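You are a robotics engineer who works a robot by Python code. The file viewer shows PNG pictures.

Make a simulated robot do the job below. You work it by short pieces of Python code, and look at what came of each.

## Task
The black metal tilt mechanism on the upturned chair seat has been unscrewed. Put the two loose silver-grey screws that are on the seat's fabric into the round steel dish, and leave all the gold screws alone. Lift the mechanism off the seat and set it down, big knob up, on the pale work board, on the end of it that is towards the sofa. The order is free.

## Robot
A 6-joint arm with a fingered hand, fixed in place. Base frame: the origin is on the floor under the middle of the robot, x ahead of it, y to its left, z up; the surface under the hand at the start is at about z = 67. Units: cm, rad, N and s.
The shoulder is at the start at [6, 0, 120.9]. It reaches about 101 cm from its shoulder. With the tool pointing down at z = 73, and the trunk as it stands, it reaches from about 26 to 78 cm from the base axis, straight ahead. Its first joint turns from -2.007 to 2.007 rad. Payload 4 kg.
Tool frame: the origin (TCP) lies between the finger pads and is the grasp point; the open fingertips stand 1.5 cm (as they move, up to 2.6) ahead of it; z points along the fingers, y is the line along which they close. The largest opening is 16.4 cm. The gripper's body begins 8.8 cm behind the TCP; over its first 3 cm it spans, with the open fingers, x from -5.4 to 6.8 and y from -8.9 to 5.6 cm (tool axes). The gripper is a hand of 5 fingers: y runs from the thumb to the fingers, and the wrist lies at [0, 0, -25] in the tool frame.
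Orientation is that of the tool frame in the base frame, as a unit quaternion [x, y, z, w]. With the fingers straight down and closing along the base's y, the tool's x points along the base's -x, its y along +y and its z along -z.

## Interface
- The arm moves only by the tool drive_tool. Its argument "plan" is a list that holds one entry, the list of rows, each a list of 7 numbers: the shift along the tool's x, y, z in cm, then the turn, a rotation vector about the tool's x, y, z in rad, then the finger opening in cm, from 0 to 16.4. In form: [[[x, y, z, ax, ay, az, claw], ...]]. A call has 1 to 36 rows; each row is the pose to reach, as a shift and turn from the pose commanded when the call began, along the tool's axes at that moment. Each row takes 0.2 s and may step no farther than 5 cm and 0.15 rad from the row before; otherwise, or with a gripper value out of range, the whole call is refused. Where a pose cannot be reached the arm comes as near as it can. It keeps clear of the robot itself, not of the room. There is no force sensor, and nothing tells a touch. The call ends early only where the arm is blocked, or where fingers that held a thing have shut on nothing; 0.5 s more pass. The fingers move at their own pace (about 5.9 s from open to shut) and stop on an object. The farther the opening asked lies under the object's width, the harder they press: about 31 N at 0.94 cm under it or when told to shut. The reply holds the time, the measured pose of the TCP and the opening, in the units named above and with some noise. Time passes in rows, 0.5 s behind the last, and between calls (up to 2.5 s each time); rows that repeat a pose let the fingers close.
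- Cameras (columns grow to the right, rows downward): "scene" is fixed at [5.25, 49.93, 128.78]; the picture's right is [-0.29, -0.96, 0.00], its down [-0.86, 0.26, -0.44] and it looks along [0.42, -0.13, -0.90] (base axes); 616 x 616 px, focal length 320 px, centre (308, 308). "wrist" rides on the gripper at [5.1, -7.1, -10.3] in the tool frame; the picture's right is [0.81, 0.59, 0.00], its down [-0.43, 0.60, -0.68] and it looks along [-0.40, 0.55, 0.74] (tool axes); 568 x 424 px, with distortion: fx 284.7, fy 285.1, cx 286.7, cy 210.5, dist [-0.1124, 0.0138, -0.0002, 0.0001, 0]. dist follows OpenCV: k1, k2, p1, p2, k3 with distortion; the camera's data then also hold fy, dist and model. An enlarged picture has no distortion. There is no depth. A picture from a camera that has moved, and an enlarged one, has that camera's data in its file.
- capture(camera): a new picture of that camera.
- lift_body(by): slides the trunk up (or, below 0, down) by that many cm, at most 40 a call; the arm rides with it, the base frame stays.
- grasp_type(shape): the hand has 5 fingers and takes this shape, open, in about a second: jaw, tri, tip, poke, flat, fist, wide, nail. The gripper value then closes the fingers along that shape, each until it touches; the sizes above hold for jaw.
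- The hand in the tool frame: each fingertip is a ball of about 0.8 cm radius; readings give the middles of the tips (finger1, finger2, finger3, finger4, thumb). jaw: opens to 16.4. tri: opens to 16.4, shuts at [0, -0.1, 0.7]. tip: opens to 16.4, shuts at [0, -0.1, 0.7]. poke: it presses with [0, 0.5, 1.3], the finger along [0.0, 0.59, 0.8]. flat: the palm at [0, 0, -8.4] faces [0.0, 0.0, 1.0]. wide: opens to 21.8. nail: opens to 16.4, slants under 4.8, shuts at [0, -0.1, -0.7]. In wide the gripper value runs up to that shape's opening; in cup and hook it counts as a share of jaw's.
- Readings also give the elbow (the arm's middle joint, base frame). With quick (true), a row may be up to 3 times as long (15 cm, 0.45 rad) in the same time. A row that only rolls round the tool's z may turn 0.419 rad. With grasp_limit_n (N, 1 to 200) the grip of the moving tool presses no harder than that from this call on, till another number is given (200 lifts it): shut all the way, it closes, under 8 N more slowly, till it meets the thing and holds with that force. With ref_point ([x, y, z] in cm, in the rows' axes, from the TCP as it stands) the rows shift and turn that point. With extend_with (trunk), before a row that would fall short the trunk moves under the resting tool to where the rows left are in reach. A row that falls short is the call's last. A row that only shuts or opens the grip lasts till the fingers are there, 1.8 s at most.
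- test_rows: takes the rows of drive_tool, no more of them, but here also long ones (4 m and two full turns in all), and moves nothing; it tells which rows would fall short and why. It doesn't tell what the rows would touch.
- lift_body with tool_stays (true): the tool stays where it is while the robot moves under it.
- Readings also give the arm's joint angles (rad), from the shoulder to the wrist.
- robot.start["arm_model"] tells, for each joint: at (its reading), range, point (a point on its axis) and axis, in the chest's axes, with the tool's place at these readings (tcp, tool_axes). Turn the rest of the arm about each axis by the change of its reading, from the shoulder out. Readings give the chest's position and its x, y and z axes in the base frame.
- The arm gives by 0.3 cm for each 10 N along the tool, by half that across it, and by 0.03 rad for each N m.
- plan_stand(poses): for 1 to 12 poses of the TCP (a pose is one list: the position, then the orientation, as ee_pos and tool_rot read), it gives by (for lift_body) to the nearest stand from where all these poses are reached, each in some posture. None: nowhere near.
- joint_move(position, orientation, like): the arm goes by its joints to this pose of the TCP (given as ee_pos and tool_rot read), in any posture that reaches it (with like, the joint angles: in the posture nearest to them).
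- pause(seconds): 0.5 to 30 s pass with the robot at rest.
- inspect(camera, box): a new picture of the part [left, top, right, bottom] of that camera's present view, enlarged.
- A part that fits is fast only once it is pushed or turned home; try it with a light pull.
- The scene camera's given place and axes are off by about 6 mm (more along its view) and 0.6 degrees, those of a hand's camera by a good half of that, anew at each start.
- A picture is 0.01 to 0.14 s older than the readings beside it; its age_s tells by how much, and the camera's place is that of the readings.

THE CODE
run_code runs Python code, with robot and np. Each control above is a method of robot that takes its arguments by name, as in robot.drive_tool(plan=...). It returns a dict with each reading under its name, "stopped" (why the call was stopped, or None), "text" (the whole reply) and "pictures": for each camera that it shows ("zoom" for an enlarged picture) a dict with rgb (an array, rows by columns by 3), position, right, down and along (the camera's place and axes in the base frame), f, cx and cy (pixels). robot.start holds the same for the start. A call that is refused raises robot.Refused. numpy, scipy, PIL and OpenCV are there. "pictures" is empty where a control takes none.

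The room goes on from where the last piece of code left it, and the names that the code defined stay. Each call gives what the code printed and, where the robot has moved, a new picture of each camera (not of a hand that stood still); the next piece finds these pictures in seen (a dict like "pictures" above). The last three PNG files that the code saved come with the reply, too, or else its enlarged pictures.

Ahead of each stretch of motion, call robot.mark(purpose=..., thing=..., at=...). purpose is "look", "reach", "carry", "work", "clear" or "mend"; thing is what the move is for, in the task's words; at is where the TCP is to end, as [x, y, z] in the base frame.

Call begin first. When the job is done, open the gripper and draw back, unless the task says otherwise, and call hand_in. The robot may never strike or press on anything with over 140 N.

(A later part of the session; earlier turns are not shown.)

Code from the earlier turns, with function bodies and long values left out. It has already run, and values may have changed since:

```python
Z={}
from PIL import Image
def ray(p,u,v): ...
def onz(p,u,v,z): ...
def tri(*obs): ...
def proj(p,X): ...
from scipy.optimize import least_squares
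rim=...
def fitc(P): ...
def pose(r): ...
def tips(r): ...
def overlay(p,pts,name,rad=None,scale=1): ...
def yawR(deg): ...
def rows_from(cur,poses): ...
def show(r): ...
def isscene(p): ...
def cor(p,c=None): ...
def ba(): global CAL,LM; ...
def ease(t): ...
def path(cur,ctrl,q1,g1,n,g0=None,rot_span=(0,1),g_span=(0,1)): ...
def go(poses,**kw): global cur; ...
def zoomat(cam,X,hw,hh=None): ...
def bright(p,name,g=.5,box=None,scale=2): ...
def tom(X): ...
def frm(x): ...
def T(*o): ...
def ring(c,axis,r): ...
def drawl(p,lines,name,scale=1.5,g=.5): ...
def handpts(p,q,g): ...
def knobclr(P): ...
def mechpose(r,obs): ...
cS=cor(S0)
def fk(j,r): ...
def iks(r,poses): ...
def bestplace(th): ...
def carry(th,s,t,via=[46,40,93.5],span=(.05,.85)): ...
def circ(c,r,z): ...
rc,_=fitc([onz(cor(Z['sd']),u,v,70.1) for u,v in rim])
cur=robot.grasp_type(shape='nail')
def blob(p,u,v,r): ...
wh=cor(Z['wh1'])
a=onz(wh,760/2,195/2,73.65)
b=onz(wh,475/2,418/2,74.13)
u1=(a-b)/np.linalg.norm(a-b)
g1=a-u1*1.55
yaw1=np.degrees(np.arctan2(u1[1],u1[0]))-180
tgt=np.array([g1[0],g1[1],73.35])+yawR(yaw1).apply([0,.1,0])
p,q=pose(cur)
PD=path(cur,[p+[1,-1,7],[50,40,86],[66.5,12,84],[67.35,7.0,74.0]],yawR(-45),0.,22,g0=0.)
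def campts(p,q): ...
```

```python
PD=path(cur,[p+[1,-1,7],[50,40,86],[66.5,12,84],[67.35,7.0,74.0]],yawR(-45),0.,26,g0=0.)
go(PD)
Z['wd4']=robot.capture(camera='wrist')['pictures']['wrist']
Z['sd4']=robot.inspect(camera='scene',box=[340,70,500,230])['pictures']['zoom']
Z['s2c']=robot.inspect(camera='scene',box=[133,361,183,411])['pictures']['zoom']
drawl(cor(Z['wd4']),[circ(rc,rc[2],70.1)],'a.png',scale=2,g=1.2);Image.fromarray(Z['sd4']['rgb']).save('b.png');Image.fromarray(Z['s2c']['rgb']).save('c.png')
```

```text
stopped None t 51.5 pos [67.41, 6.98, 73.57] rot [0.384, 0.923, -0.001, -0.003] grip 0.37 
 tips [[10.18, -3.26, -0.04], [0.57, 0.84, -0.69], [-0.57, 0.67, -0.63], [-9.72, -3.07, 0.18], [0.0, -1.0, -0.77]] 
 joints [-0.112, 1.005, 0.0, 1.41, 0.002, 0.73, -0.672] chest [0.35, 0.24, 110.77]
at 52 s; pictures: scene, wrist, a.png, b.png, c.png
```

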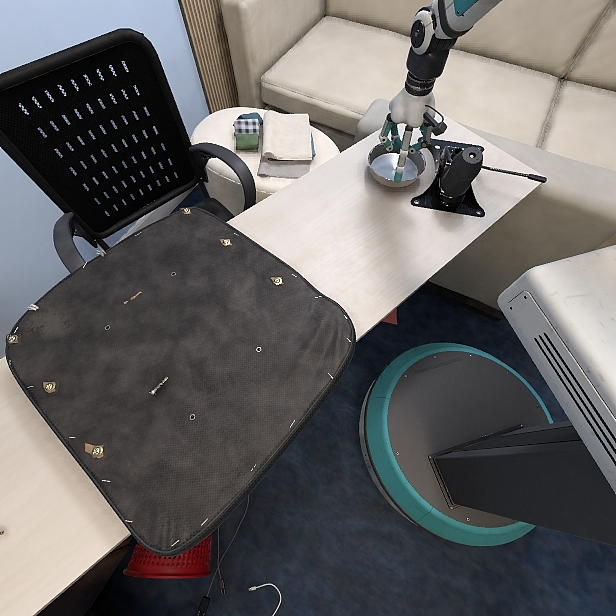

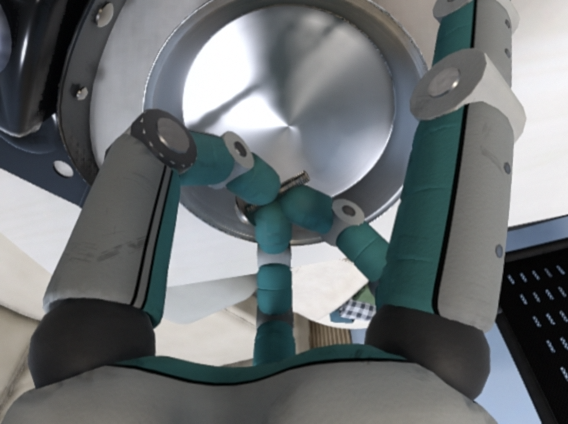

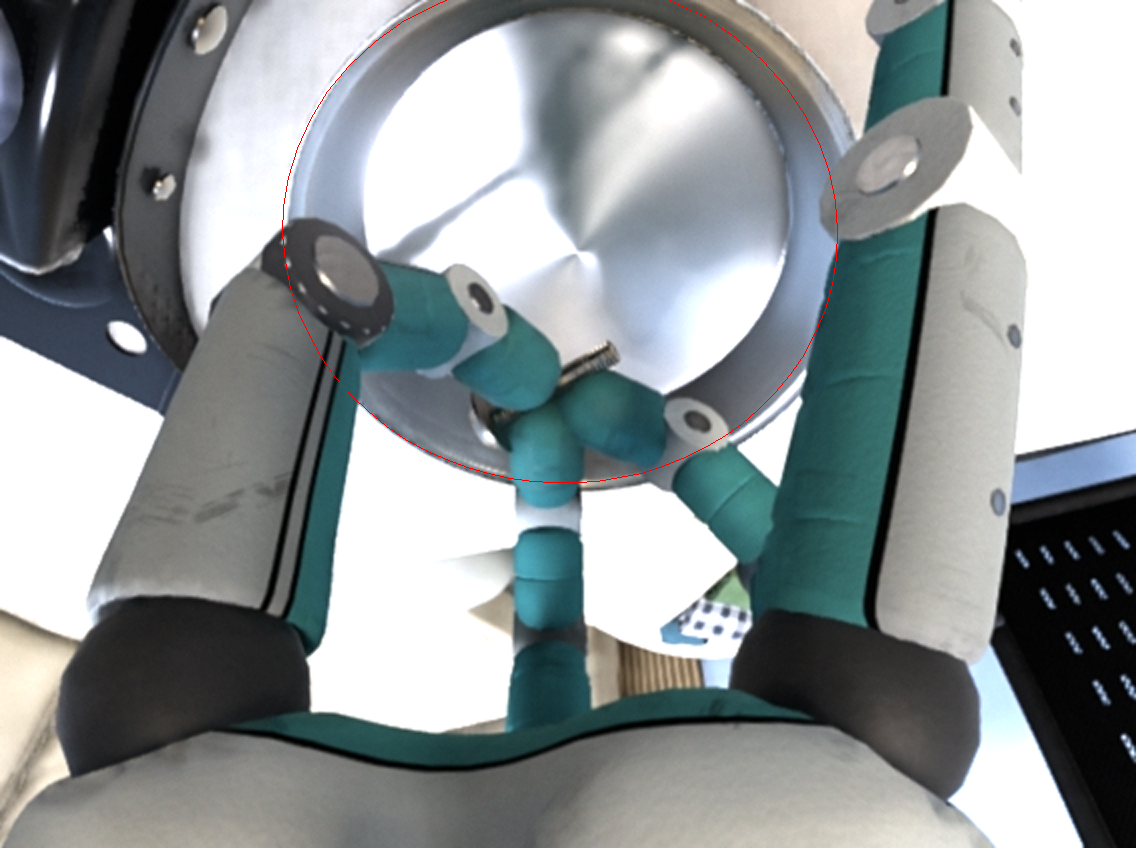

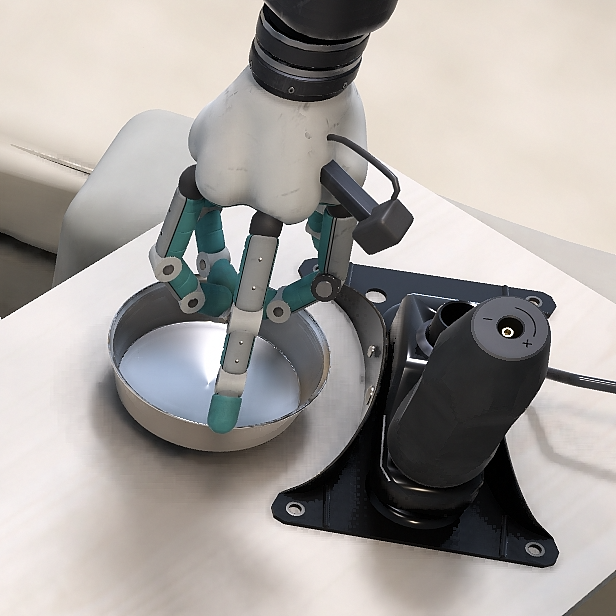

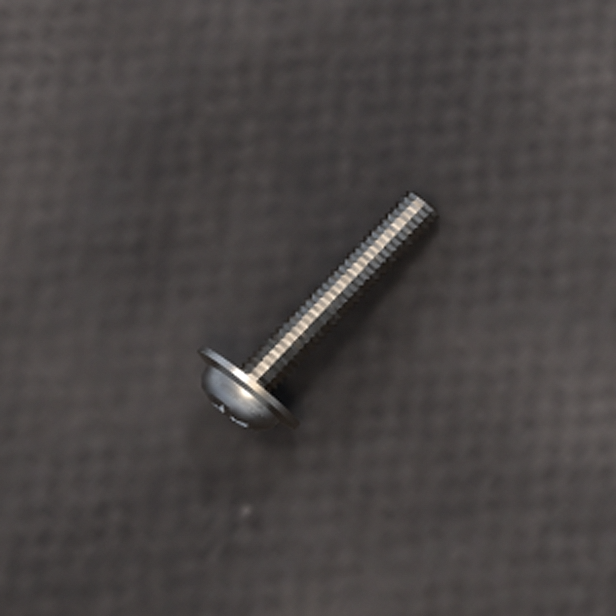

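```python
wd=cor(Z['wd4']);wr=[(290,210),(302,150),(335,80),(385,25),(770,20),(820,72),(853,130),(800,380),(745,435),(640,484),(590,489),(480,475),(400,440)]
def f(x):
    return [np.linalg.norm(onz(wd,u/2,v/2,x[2])[:2]-x[:2])-x[3] for u,v in wr]+[.5*(np.linalg.norm(onz(cor(Z['sd']),u,v,x[2])[:2]-x[:2])-x[3]) for u,v in rim]
s=least_squares(f,[67,7,70,7.5]);print(s.x.round(2),np.abs(s.fun).max().round(2));RIM=s.x
print('floor',tri((wd,582/2,252/2),(cor(Z['sd']),283,323)))
```

```text
[66.93  7.3  70.67  7.51] 0.26
floor (array([66.76,  7.45, 67.94]), [0.07, 0.07])
at 52 s; pictures: none, as the robot has not moved
```

```python
dp=np.array([66.75,6.95,68.7]);qd=yawR(-41)
print(knobclr(campts(dp,qd)),knobclr(handpts(dp,qd,3)))
robot.mark(purpose='carry',thing='first silver-grey screw',at=[float(a) for a in dp])
go(path(cur,[dp+[0,0,2.5],dp],qd,0.,7,g0=0.,rot_span=(0,.6))+[(dp,qd,2.4)])
Z['wd5']=robot.inspect(camera='wrist',box=[155,95,395,275])['pictures']['zoom']
Z['sd5']=robot.inspect(camera='scene',box=[340,90,480,230])['pictures']['zoom']
```

```text
3.13865992197434 5.900377033694699
stopped None t 54.5 pos [66.55, 6.99, 68.79] rot [0.351, 0.936, -0.001, -0.001] grip 2.31 
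 tips [[11.13, -3.61, -1.02], [1.16, 1.6, -0.69], [-1.23, 1.58, -0.72], [-11.02, -3.64, -0.9], [-0.02, -1.99, -0.73]] 
 joints [-0.113, 1.089, 0.0, 1.396, 0.0, 0.653, -0.738] chest [0.35, 0.25, 110.77]
at 55 s; pictures: scene, wrist, 112_zoom.png, 113_zoom.png
```

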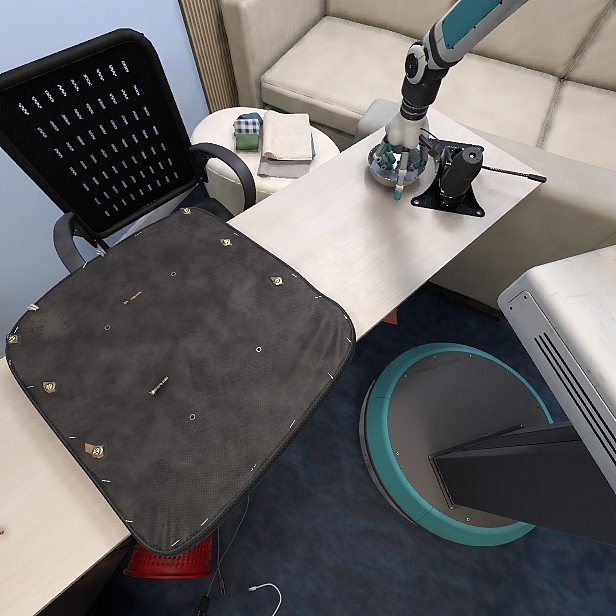

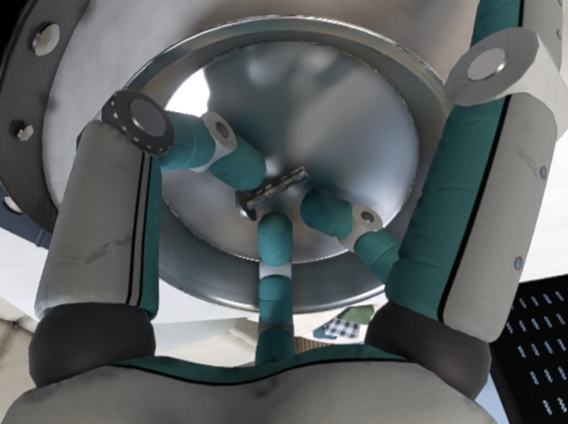

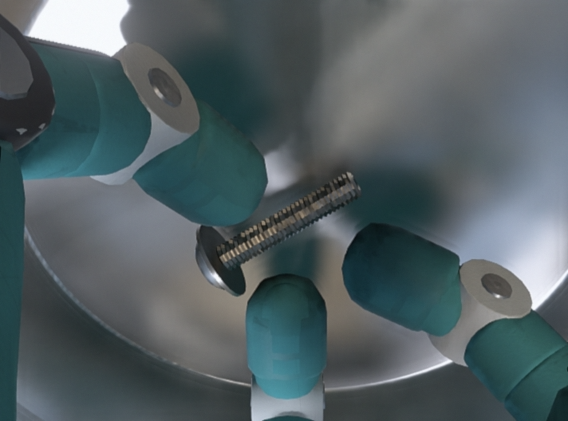

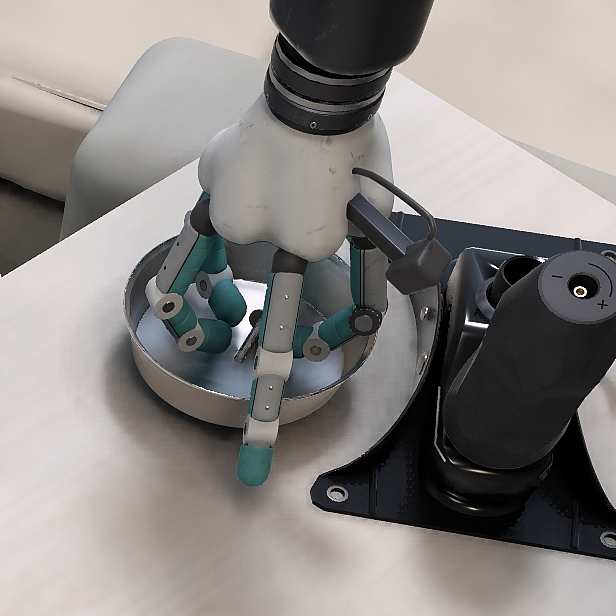

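```python
c2=cor(Z['s2c']);s2h=onz(c2,250,388,74.2);s2t=onz(c2,424,201,73.65);u2=(s2t-s2h)/np.linalg.norm(s2t-s2h);g2=s2t-u2*1.55
yaw2=np.degrees(np.arctan2(u2[1],u2[0]));print(g2,yaw2)
p,q=pose(cur)
P2=path(cur,[p+[0,0,5],p+[0,2,15],[52,46,85],[g2[0]+1,g2[1]-1,83],[g2[0],g2[1],76.8]],yawR(yaw2),2.4,32,g0=2.4,rot_span=(.25,.9))
print(min(knobclr(campts(*a[:2])) for a in P2),min(knobclr(a[0]+a[1].apply([[11.2,-3.6,-1],[-11.2,-3.6,-1]])) for a in P2))
t=robot.test_rows(plan=[rows_from(cur,P2+[(np.r_[g2[:2],73.3],yawR(yaw2),2)])])['text'];print(t)
if t.startswith('every'):
    robot.mark(purpose='reach',thing='second silver-grey screw',at=[float(g2[0]),float(g2[1]),73.4])
    go(P2)
    Z['wj1']=zoomat('wrist',g2+[0,0,1],80)
    overlay(cor(Z['wj1']),[s2h,s2t],'a.png',None,scale=2)
    Image.fromarray(robot.inspect(camera='scene',box=[355,125,440,210])['pictures']['zoom']['rgb']).save('b.png')
```

```text
[24.0378747  70.51092995 73.9156502 ] -47.768191976850424
3.1132409654616975 10.153113678077496
every row is in reach
fingertips at the last pose, as now bent (base frame): [[13.6, 76.3, 74.2], [24.2, 72.4, 73.9], [25.8, 70.6, 73.9], [28.7, 59.8, 74.1], [22.4, 69.1, 73.9]]
stopped None t 61.2 pos [23.82, 70.51, 76.85] rot [0.405, 0.914, 0.0, 0.001] grip 2.32 
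 tips [[11.17, -3.6, -0.89], [1.16, 1.6, -0.69], [-1.23, 1.58, -0.72], [-11.22, -3.62, -1.02], [-0.02, -1.99, -0.73]] 
 joints [-1.323, 1.265, 0.0, 0.796, -0.002, 1.077, 0.586] chest [-0.04, 0.42, 110.86]
at 61 s; pictures: scene, wrist, a.png, b.png
```

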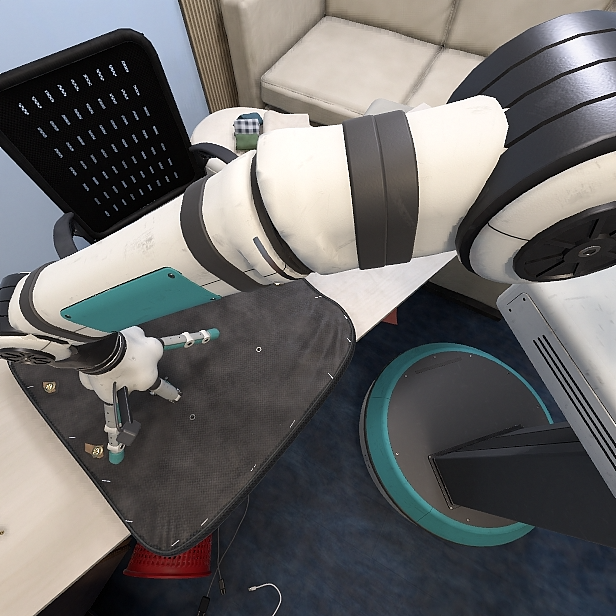

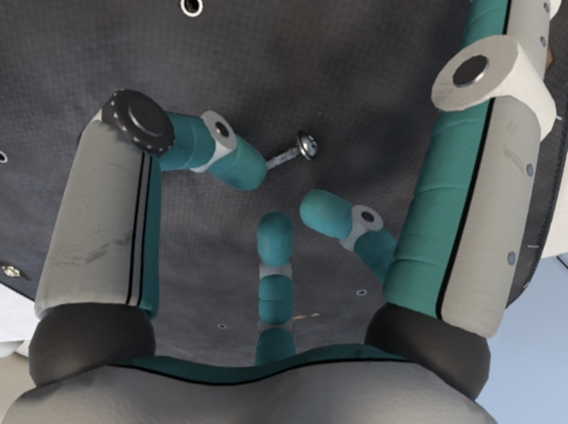

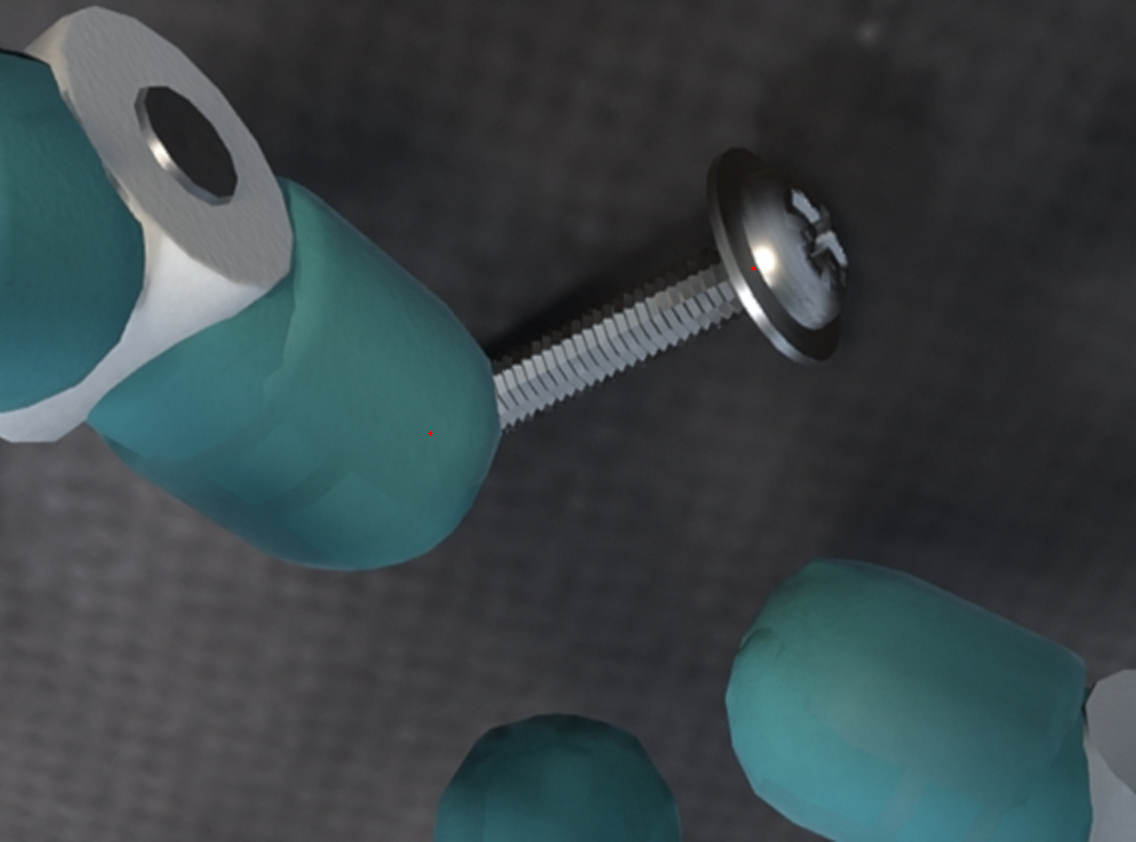

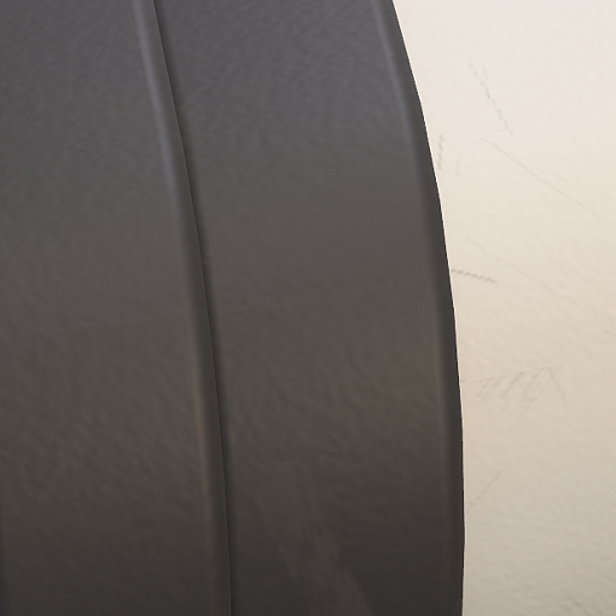

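```python
wj=cor(Z['wj1']);h=onz(wj,770/2,257/2,74.2);g2=h+u2*1.7
tgt=np.array([g2[0],g2[1],73.35])+yawR(yaw2).apply([0,.1,0]);print(h,tgt)
gold=onz(cS,97,451,73.7);print('gold to idle finger',np.linalg.norm((tgt+yawR(yaw2).apply([11.2,-3.6,0])-gold)[:2]))
go(path(cur,[[tgt[0],tgt[1],75.2],tgt],yawR(yaw2),1.9,6))
Z['wj2']=robot.inspect(camera='wrist',box=[195,135,355,255])['pictures']['zoom']
p,q=pose(cur)
if cur['stopped'] is None and np.linalg.norm(p-tgt)<.45:
    go([(p,q,0.),(p,q,0.)],grasp_limit_n=5)
    Z['wj3']=robot.inspect(camera='wrist',box=[195,135,355,255])['pictures']['zoom']
    if .25<cur['grip_width']<1.0:
        robot.mark(purpose='carry',thing='second silver-grey screw',at=[66.0,6.2,68.9])
        go([(p+[0,0,.8*i],q,0.) for i in range(1,6)])
        Z['wj4']=robot.inspect(camera='wrist',box=[195,135,355,255])['pictures']['zoom']
```

```text
[22.83939757 71.83531025 74.2       ] [24.03915815 70.6624143  73.35      ]
gold to idle finger 5.30187652545172
stopped None t 62.8 pos [24.22, 70.68, 73.32] rot [0.405, 0.914, 0.003, 0.001] grip 1.94 
 tips [[11.17, -3.6, -0.89], [1.01, 1.3, -0.83], [-1.0, 1.41, -0.83], [-11.09, -3.64, -0.89], [0.01, -1.81, -0.81]] 
 joints [-1.318, 1.351, 0.0, 0.721, -0.002, 1.063, 0.583] chest [0.17, 0.36, 110.84]
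stopped None t 64.3 pos [24.2, 70.72, 73.32] rot [0.405, 0.914, 0.002, -0.002] grip 0.51 
 tips [[10.67, -3.45, -0.65], [0.66, 0.85, -0.86], [-0.71, 0.71, -0.76], [-10.9, -3.55, -0.67], [0.02, -0.9, -0.78]] 
 joints [-1.318, 1.351, 0.0, 0.719, 0.005, 1.063, 0.579] chest [0.18, 0.38, 110.83]
stopped None t 65.8 pos [24.26, 70.55, 77.21] rot [0.405, 0.914, 0.001, 0.004] grip 0.46 
 tips [[10.22, -3.28, -0.2], [0.66, 0.85, -0.86], [-0.71, 0.71, -0.76], [-10.14, -3.35, -0.23], [0.02, -0.9, -0.78]] 
 joints [-1.321, 1.269, 0.0, 0.78, -0.007, 1.089, 0.588] chest [0.0, 0.42, 110.74]
at 66 s; pictures: scene, wrist, 122_zoom.png, 124_zoom.png, 126_zoom.png
```

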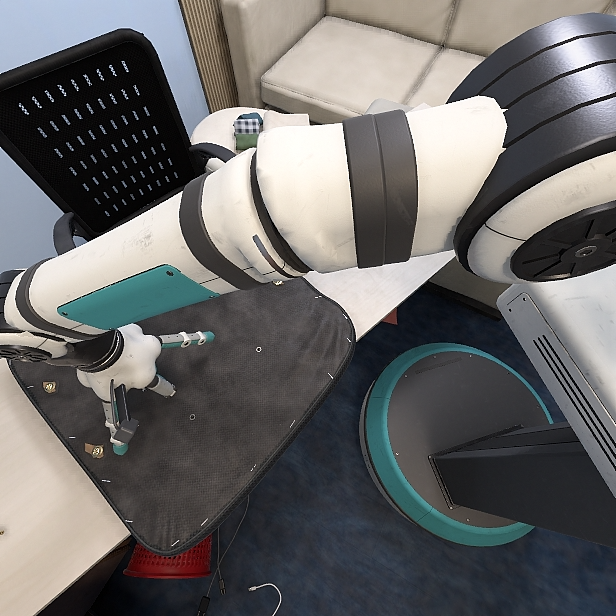

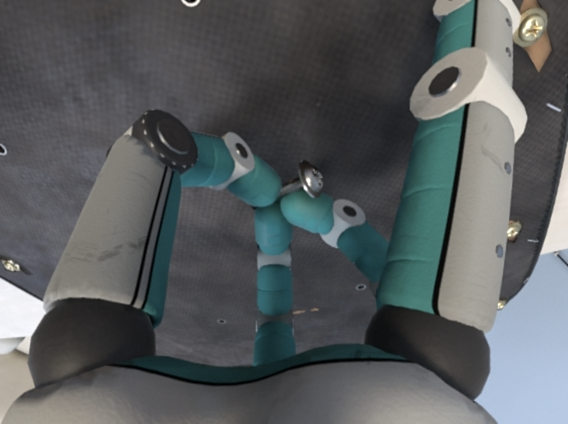

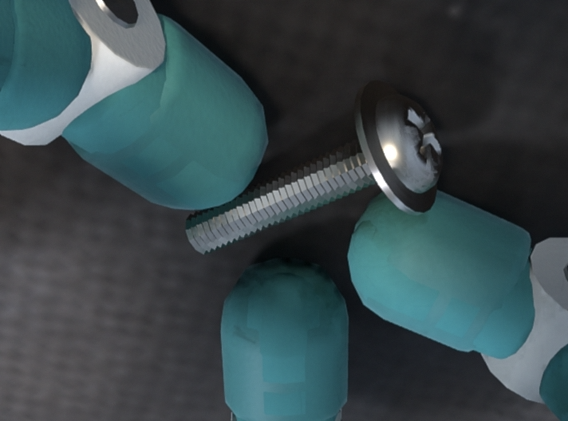

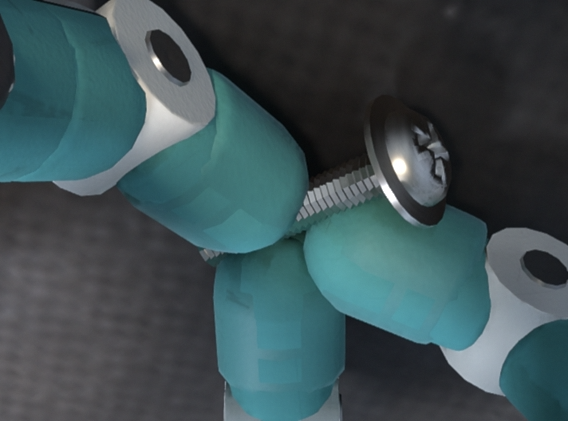

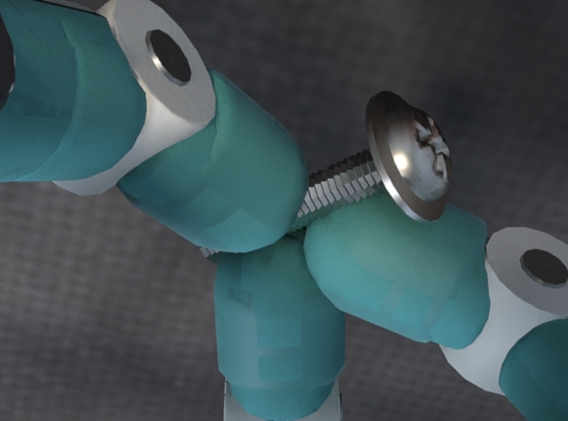

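```python
p,q=pose(cur)
robot.mark(purpose='carry',thing='second silver-grey screw',at=[66.7,6.9,69.2])
go(path(cur,[p+[1,-1.5,6],[52,46,85],[66.3,11,83],[66.75,6.95,73.3]],qd,0.,28,g0=0.))
Z['wd6']=robot.inspect(camera='wrist',box=[155,50,415,245])['pictures']['zoom']
Z['sd6']=robot.inspect(camera='scene',box=[340,90,480,230])['pictures']['zoom']
```

```text
stopped None t 71.7 pos [66.89, 7.13, 73.03] rot [0.347, 0.938, 0.001, -0.001] grip 0.46 
 tips [[10.22, -3.28, -0.2], [0.66, 0.85, -0.86], [-0.71, 0.71, -0.76], [-10.14, -3.35, -0.23], [0.02, -0.9, -0.78]] 
 joints [-0.115, 1.002, 0.0, 1.435, 0.005, 0.703, -0.749] chest [0.14, 0.14, 110.83]
at 72 s; pictures: scene, wrist, 129_zoom.png, 130_zoom.png
```

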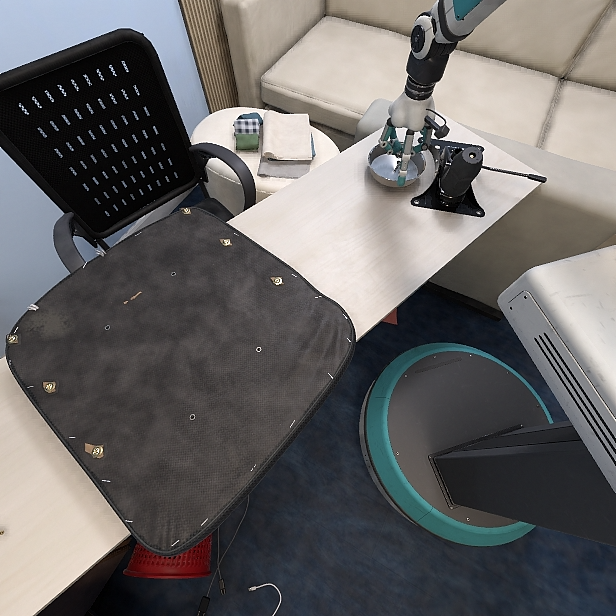

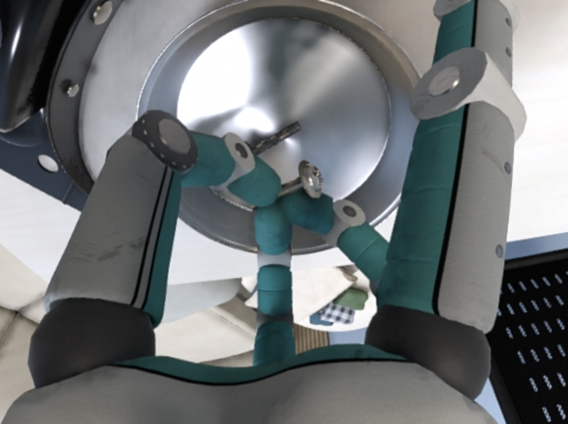

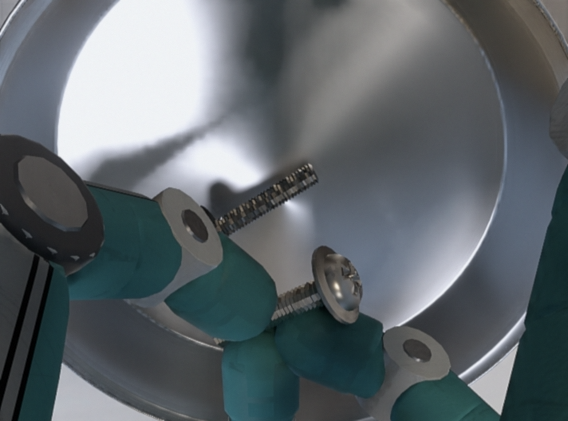

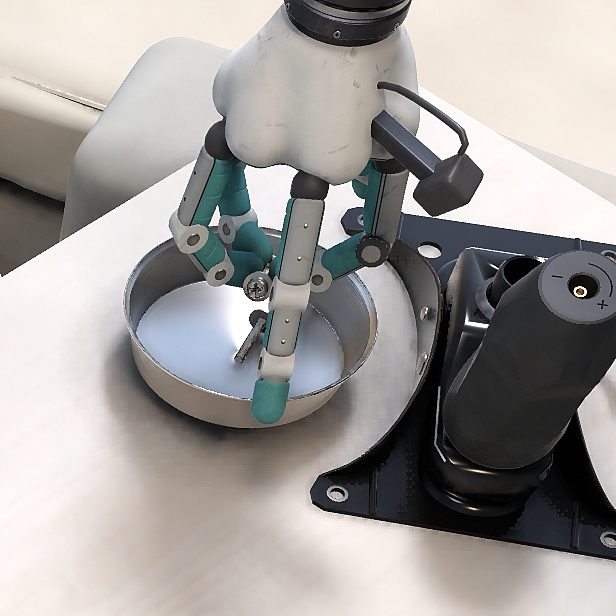

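```python
dp2=np.array([67.4,8.1,69.3])
robot.mark(purpose='carry',thing='second silver-grey screw',at=[float(a) for a in dp2])
go(path(cur,[dp2+[0,0,2],dp2],qd,0.,6,g0=0.)+[(dp2,qd,2.6)])
Z['wd7']=robot.inspect(camera='wrist',box=[155,95,395,275])['pictures']['zoom']
p,q=pose(cur)
robot.mark(purpose='clear',thing='second silver-grey screw',at=[62.,10.,93.])
go(path(cur,[p+[0,0,8],p+[0,1,17],[62,10,93]],qd,10.,18,g0=2.6,g_span=(.25,1)))
Z['wd8']=zoomat('wrist',[66.9,7.3,68],90)
Z['sd8']=robot.inspect(camera='scene',box=[355,90,555,290])['pictures']['zoom']
```

```text
stopped None t 74.6 pos [67.38, 8.07, 69.48] rot [0.352, 0.936, 0.001, -0.001] grip 2.57 
 tips [[11.05, -3.63, -0.88], [1.2, 1.63, -0.7], [-1.21, 1.68, -0.67], [-11.21, -3.57, -1.05], [-0.06, -2.09, -0.77]] 
 joints [-0.129, 1.091, 0.0, 1.367, 0.003, 0.681, -0.724] chest [0.14, 0.15, 110.83]
stopped None t 78.8 pos [61.9, 10.2, 92.93] rot [0.352, 0.936, 0.001, -0.001] grip 9.4 
 tips [[11.28, -3.72, -1.03], [3.12, 4.54, 0.67], [-3.24, 4.37, 0.71], [-11.19, -3.65, -1.08], [-0.01, -5.54, 0.78]] 
 joints [-0.176, 0.548, 0.0, 1.655, 0.002, 0.937, -0.675] chest [0.09, 0.16, 110.83]
at 79 s; pictures: scene, wrist, 133_zoom.png, 136_zoom.png, 137_zoom.png
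```

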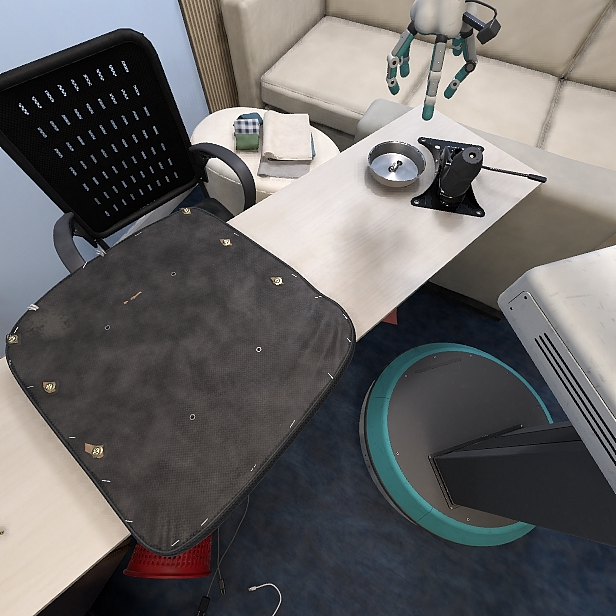

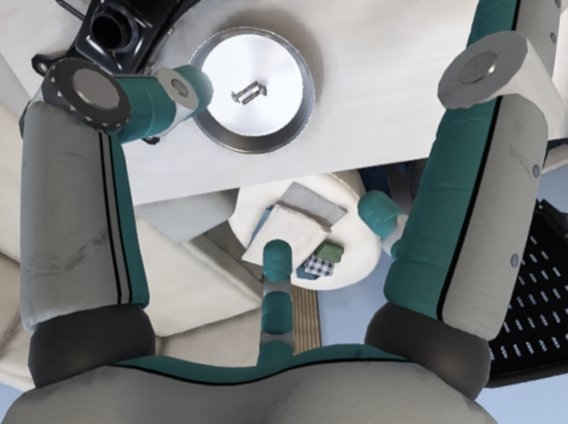

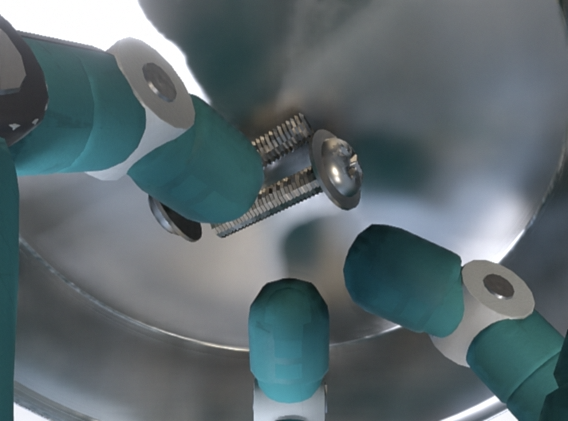

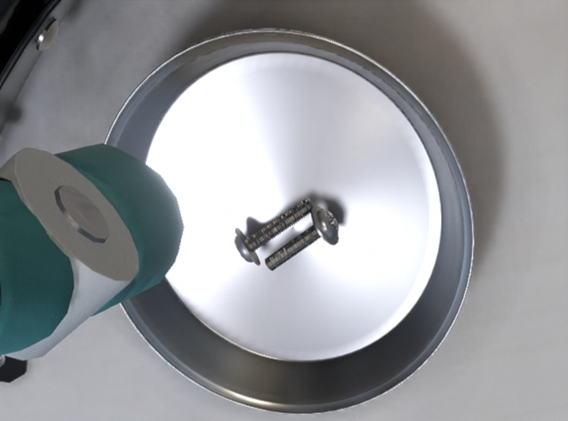

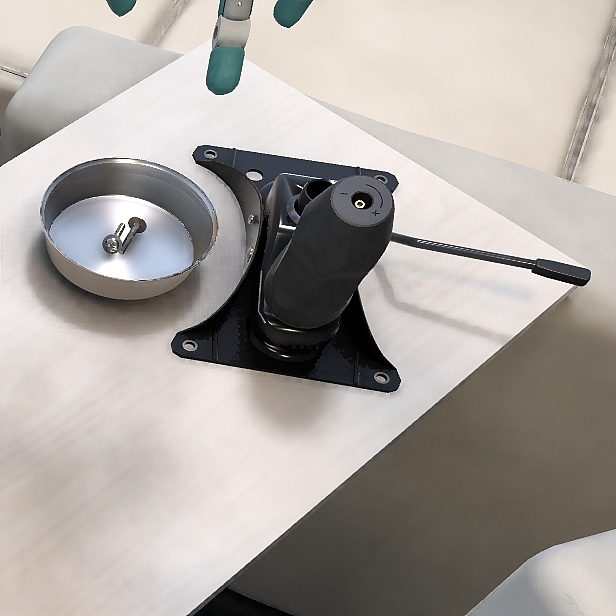

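```python
robot.inspect(camera='scene',box=[0,195,365,560])
```

```text
at 79 s; pictures: 139_zoom.png
```

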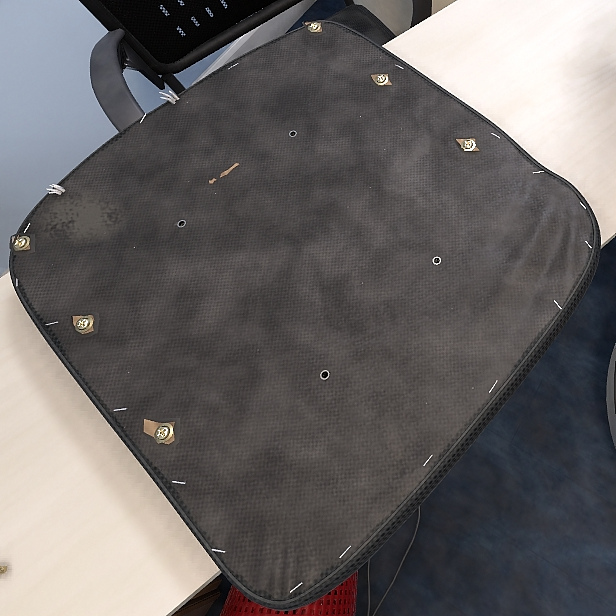

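Request:
hand_in()

```text
Handed in.
```

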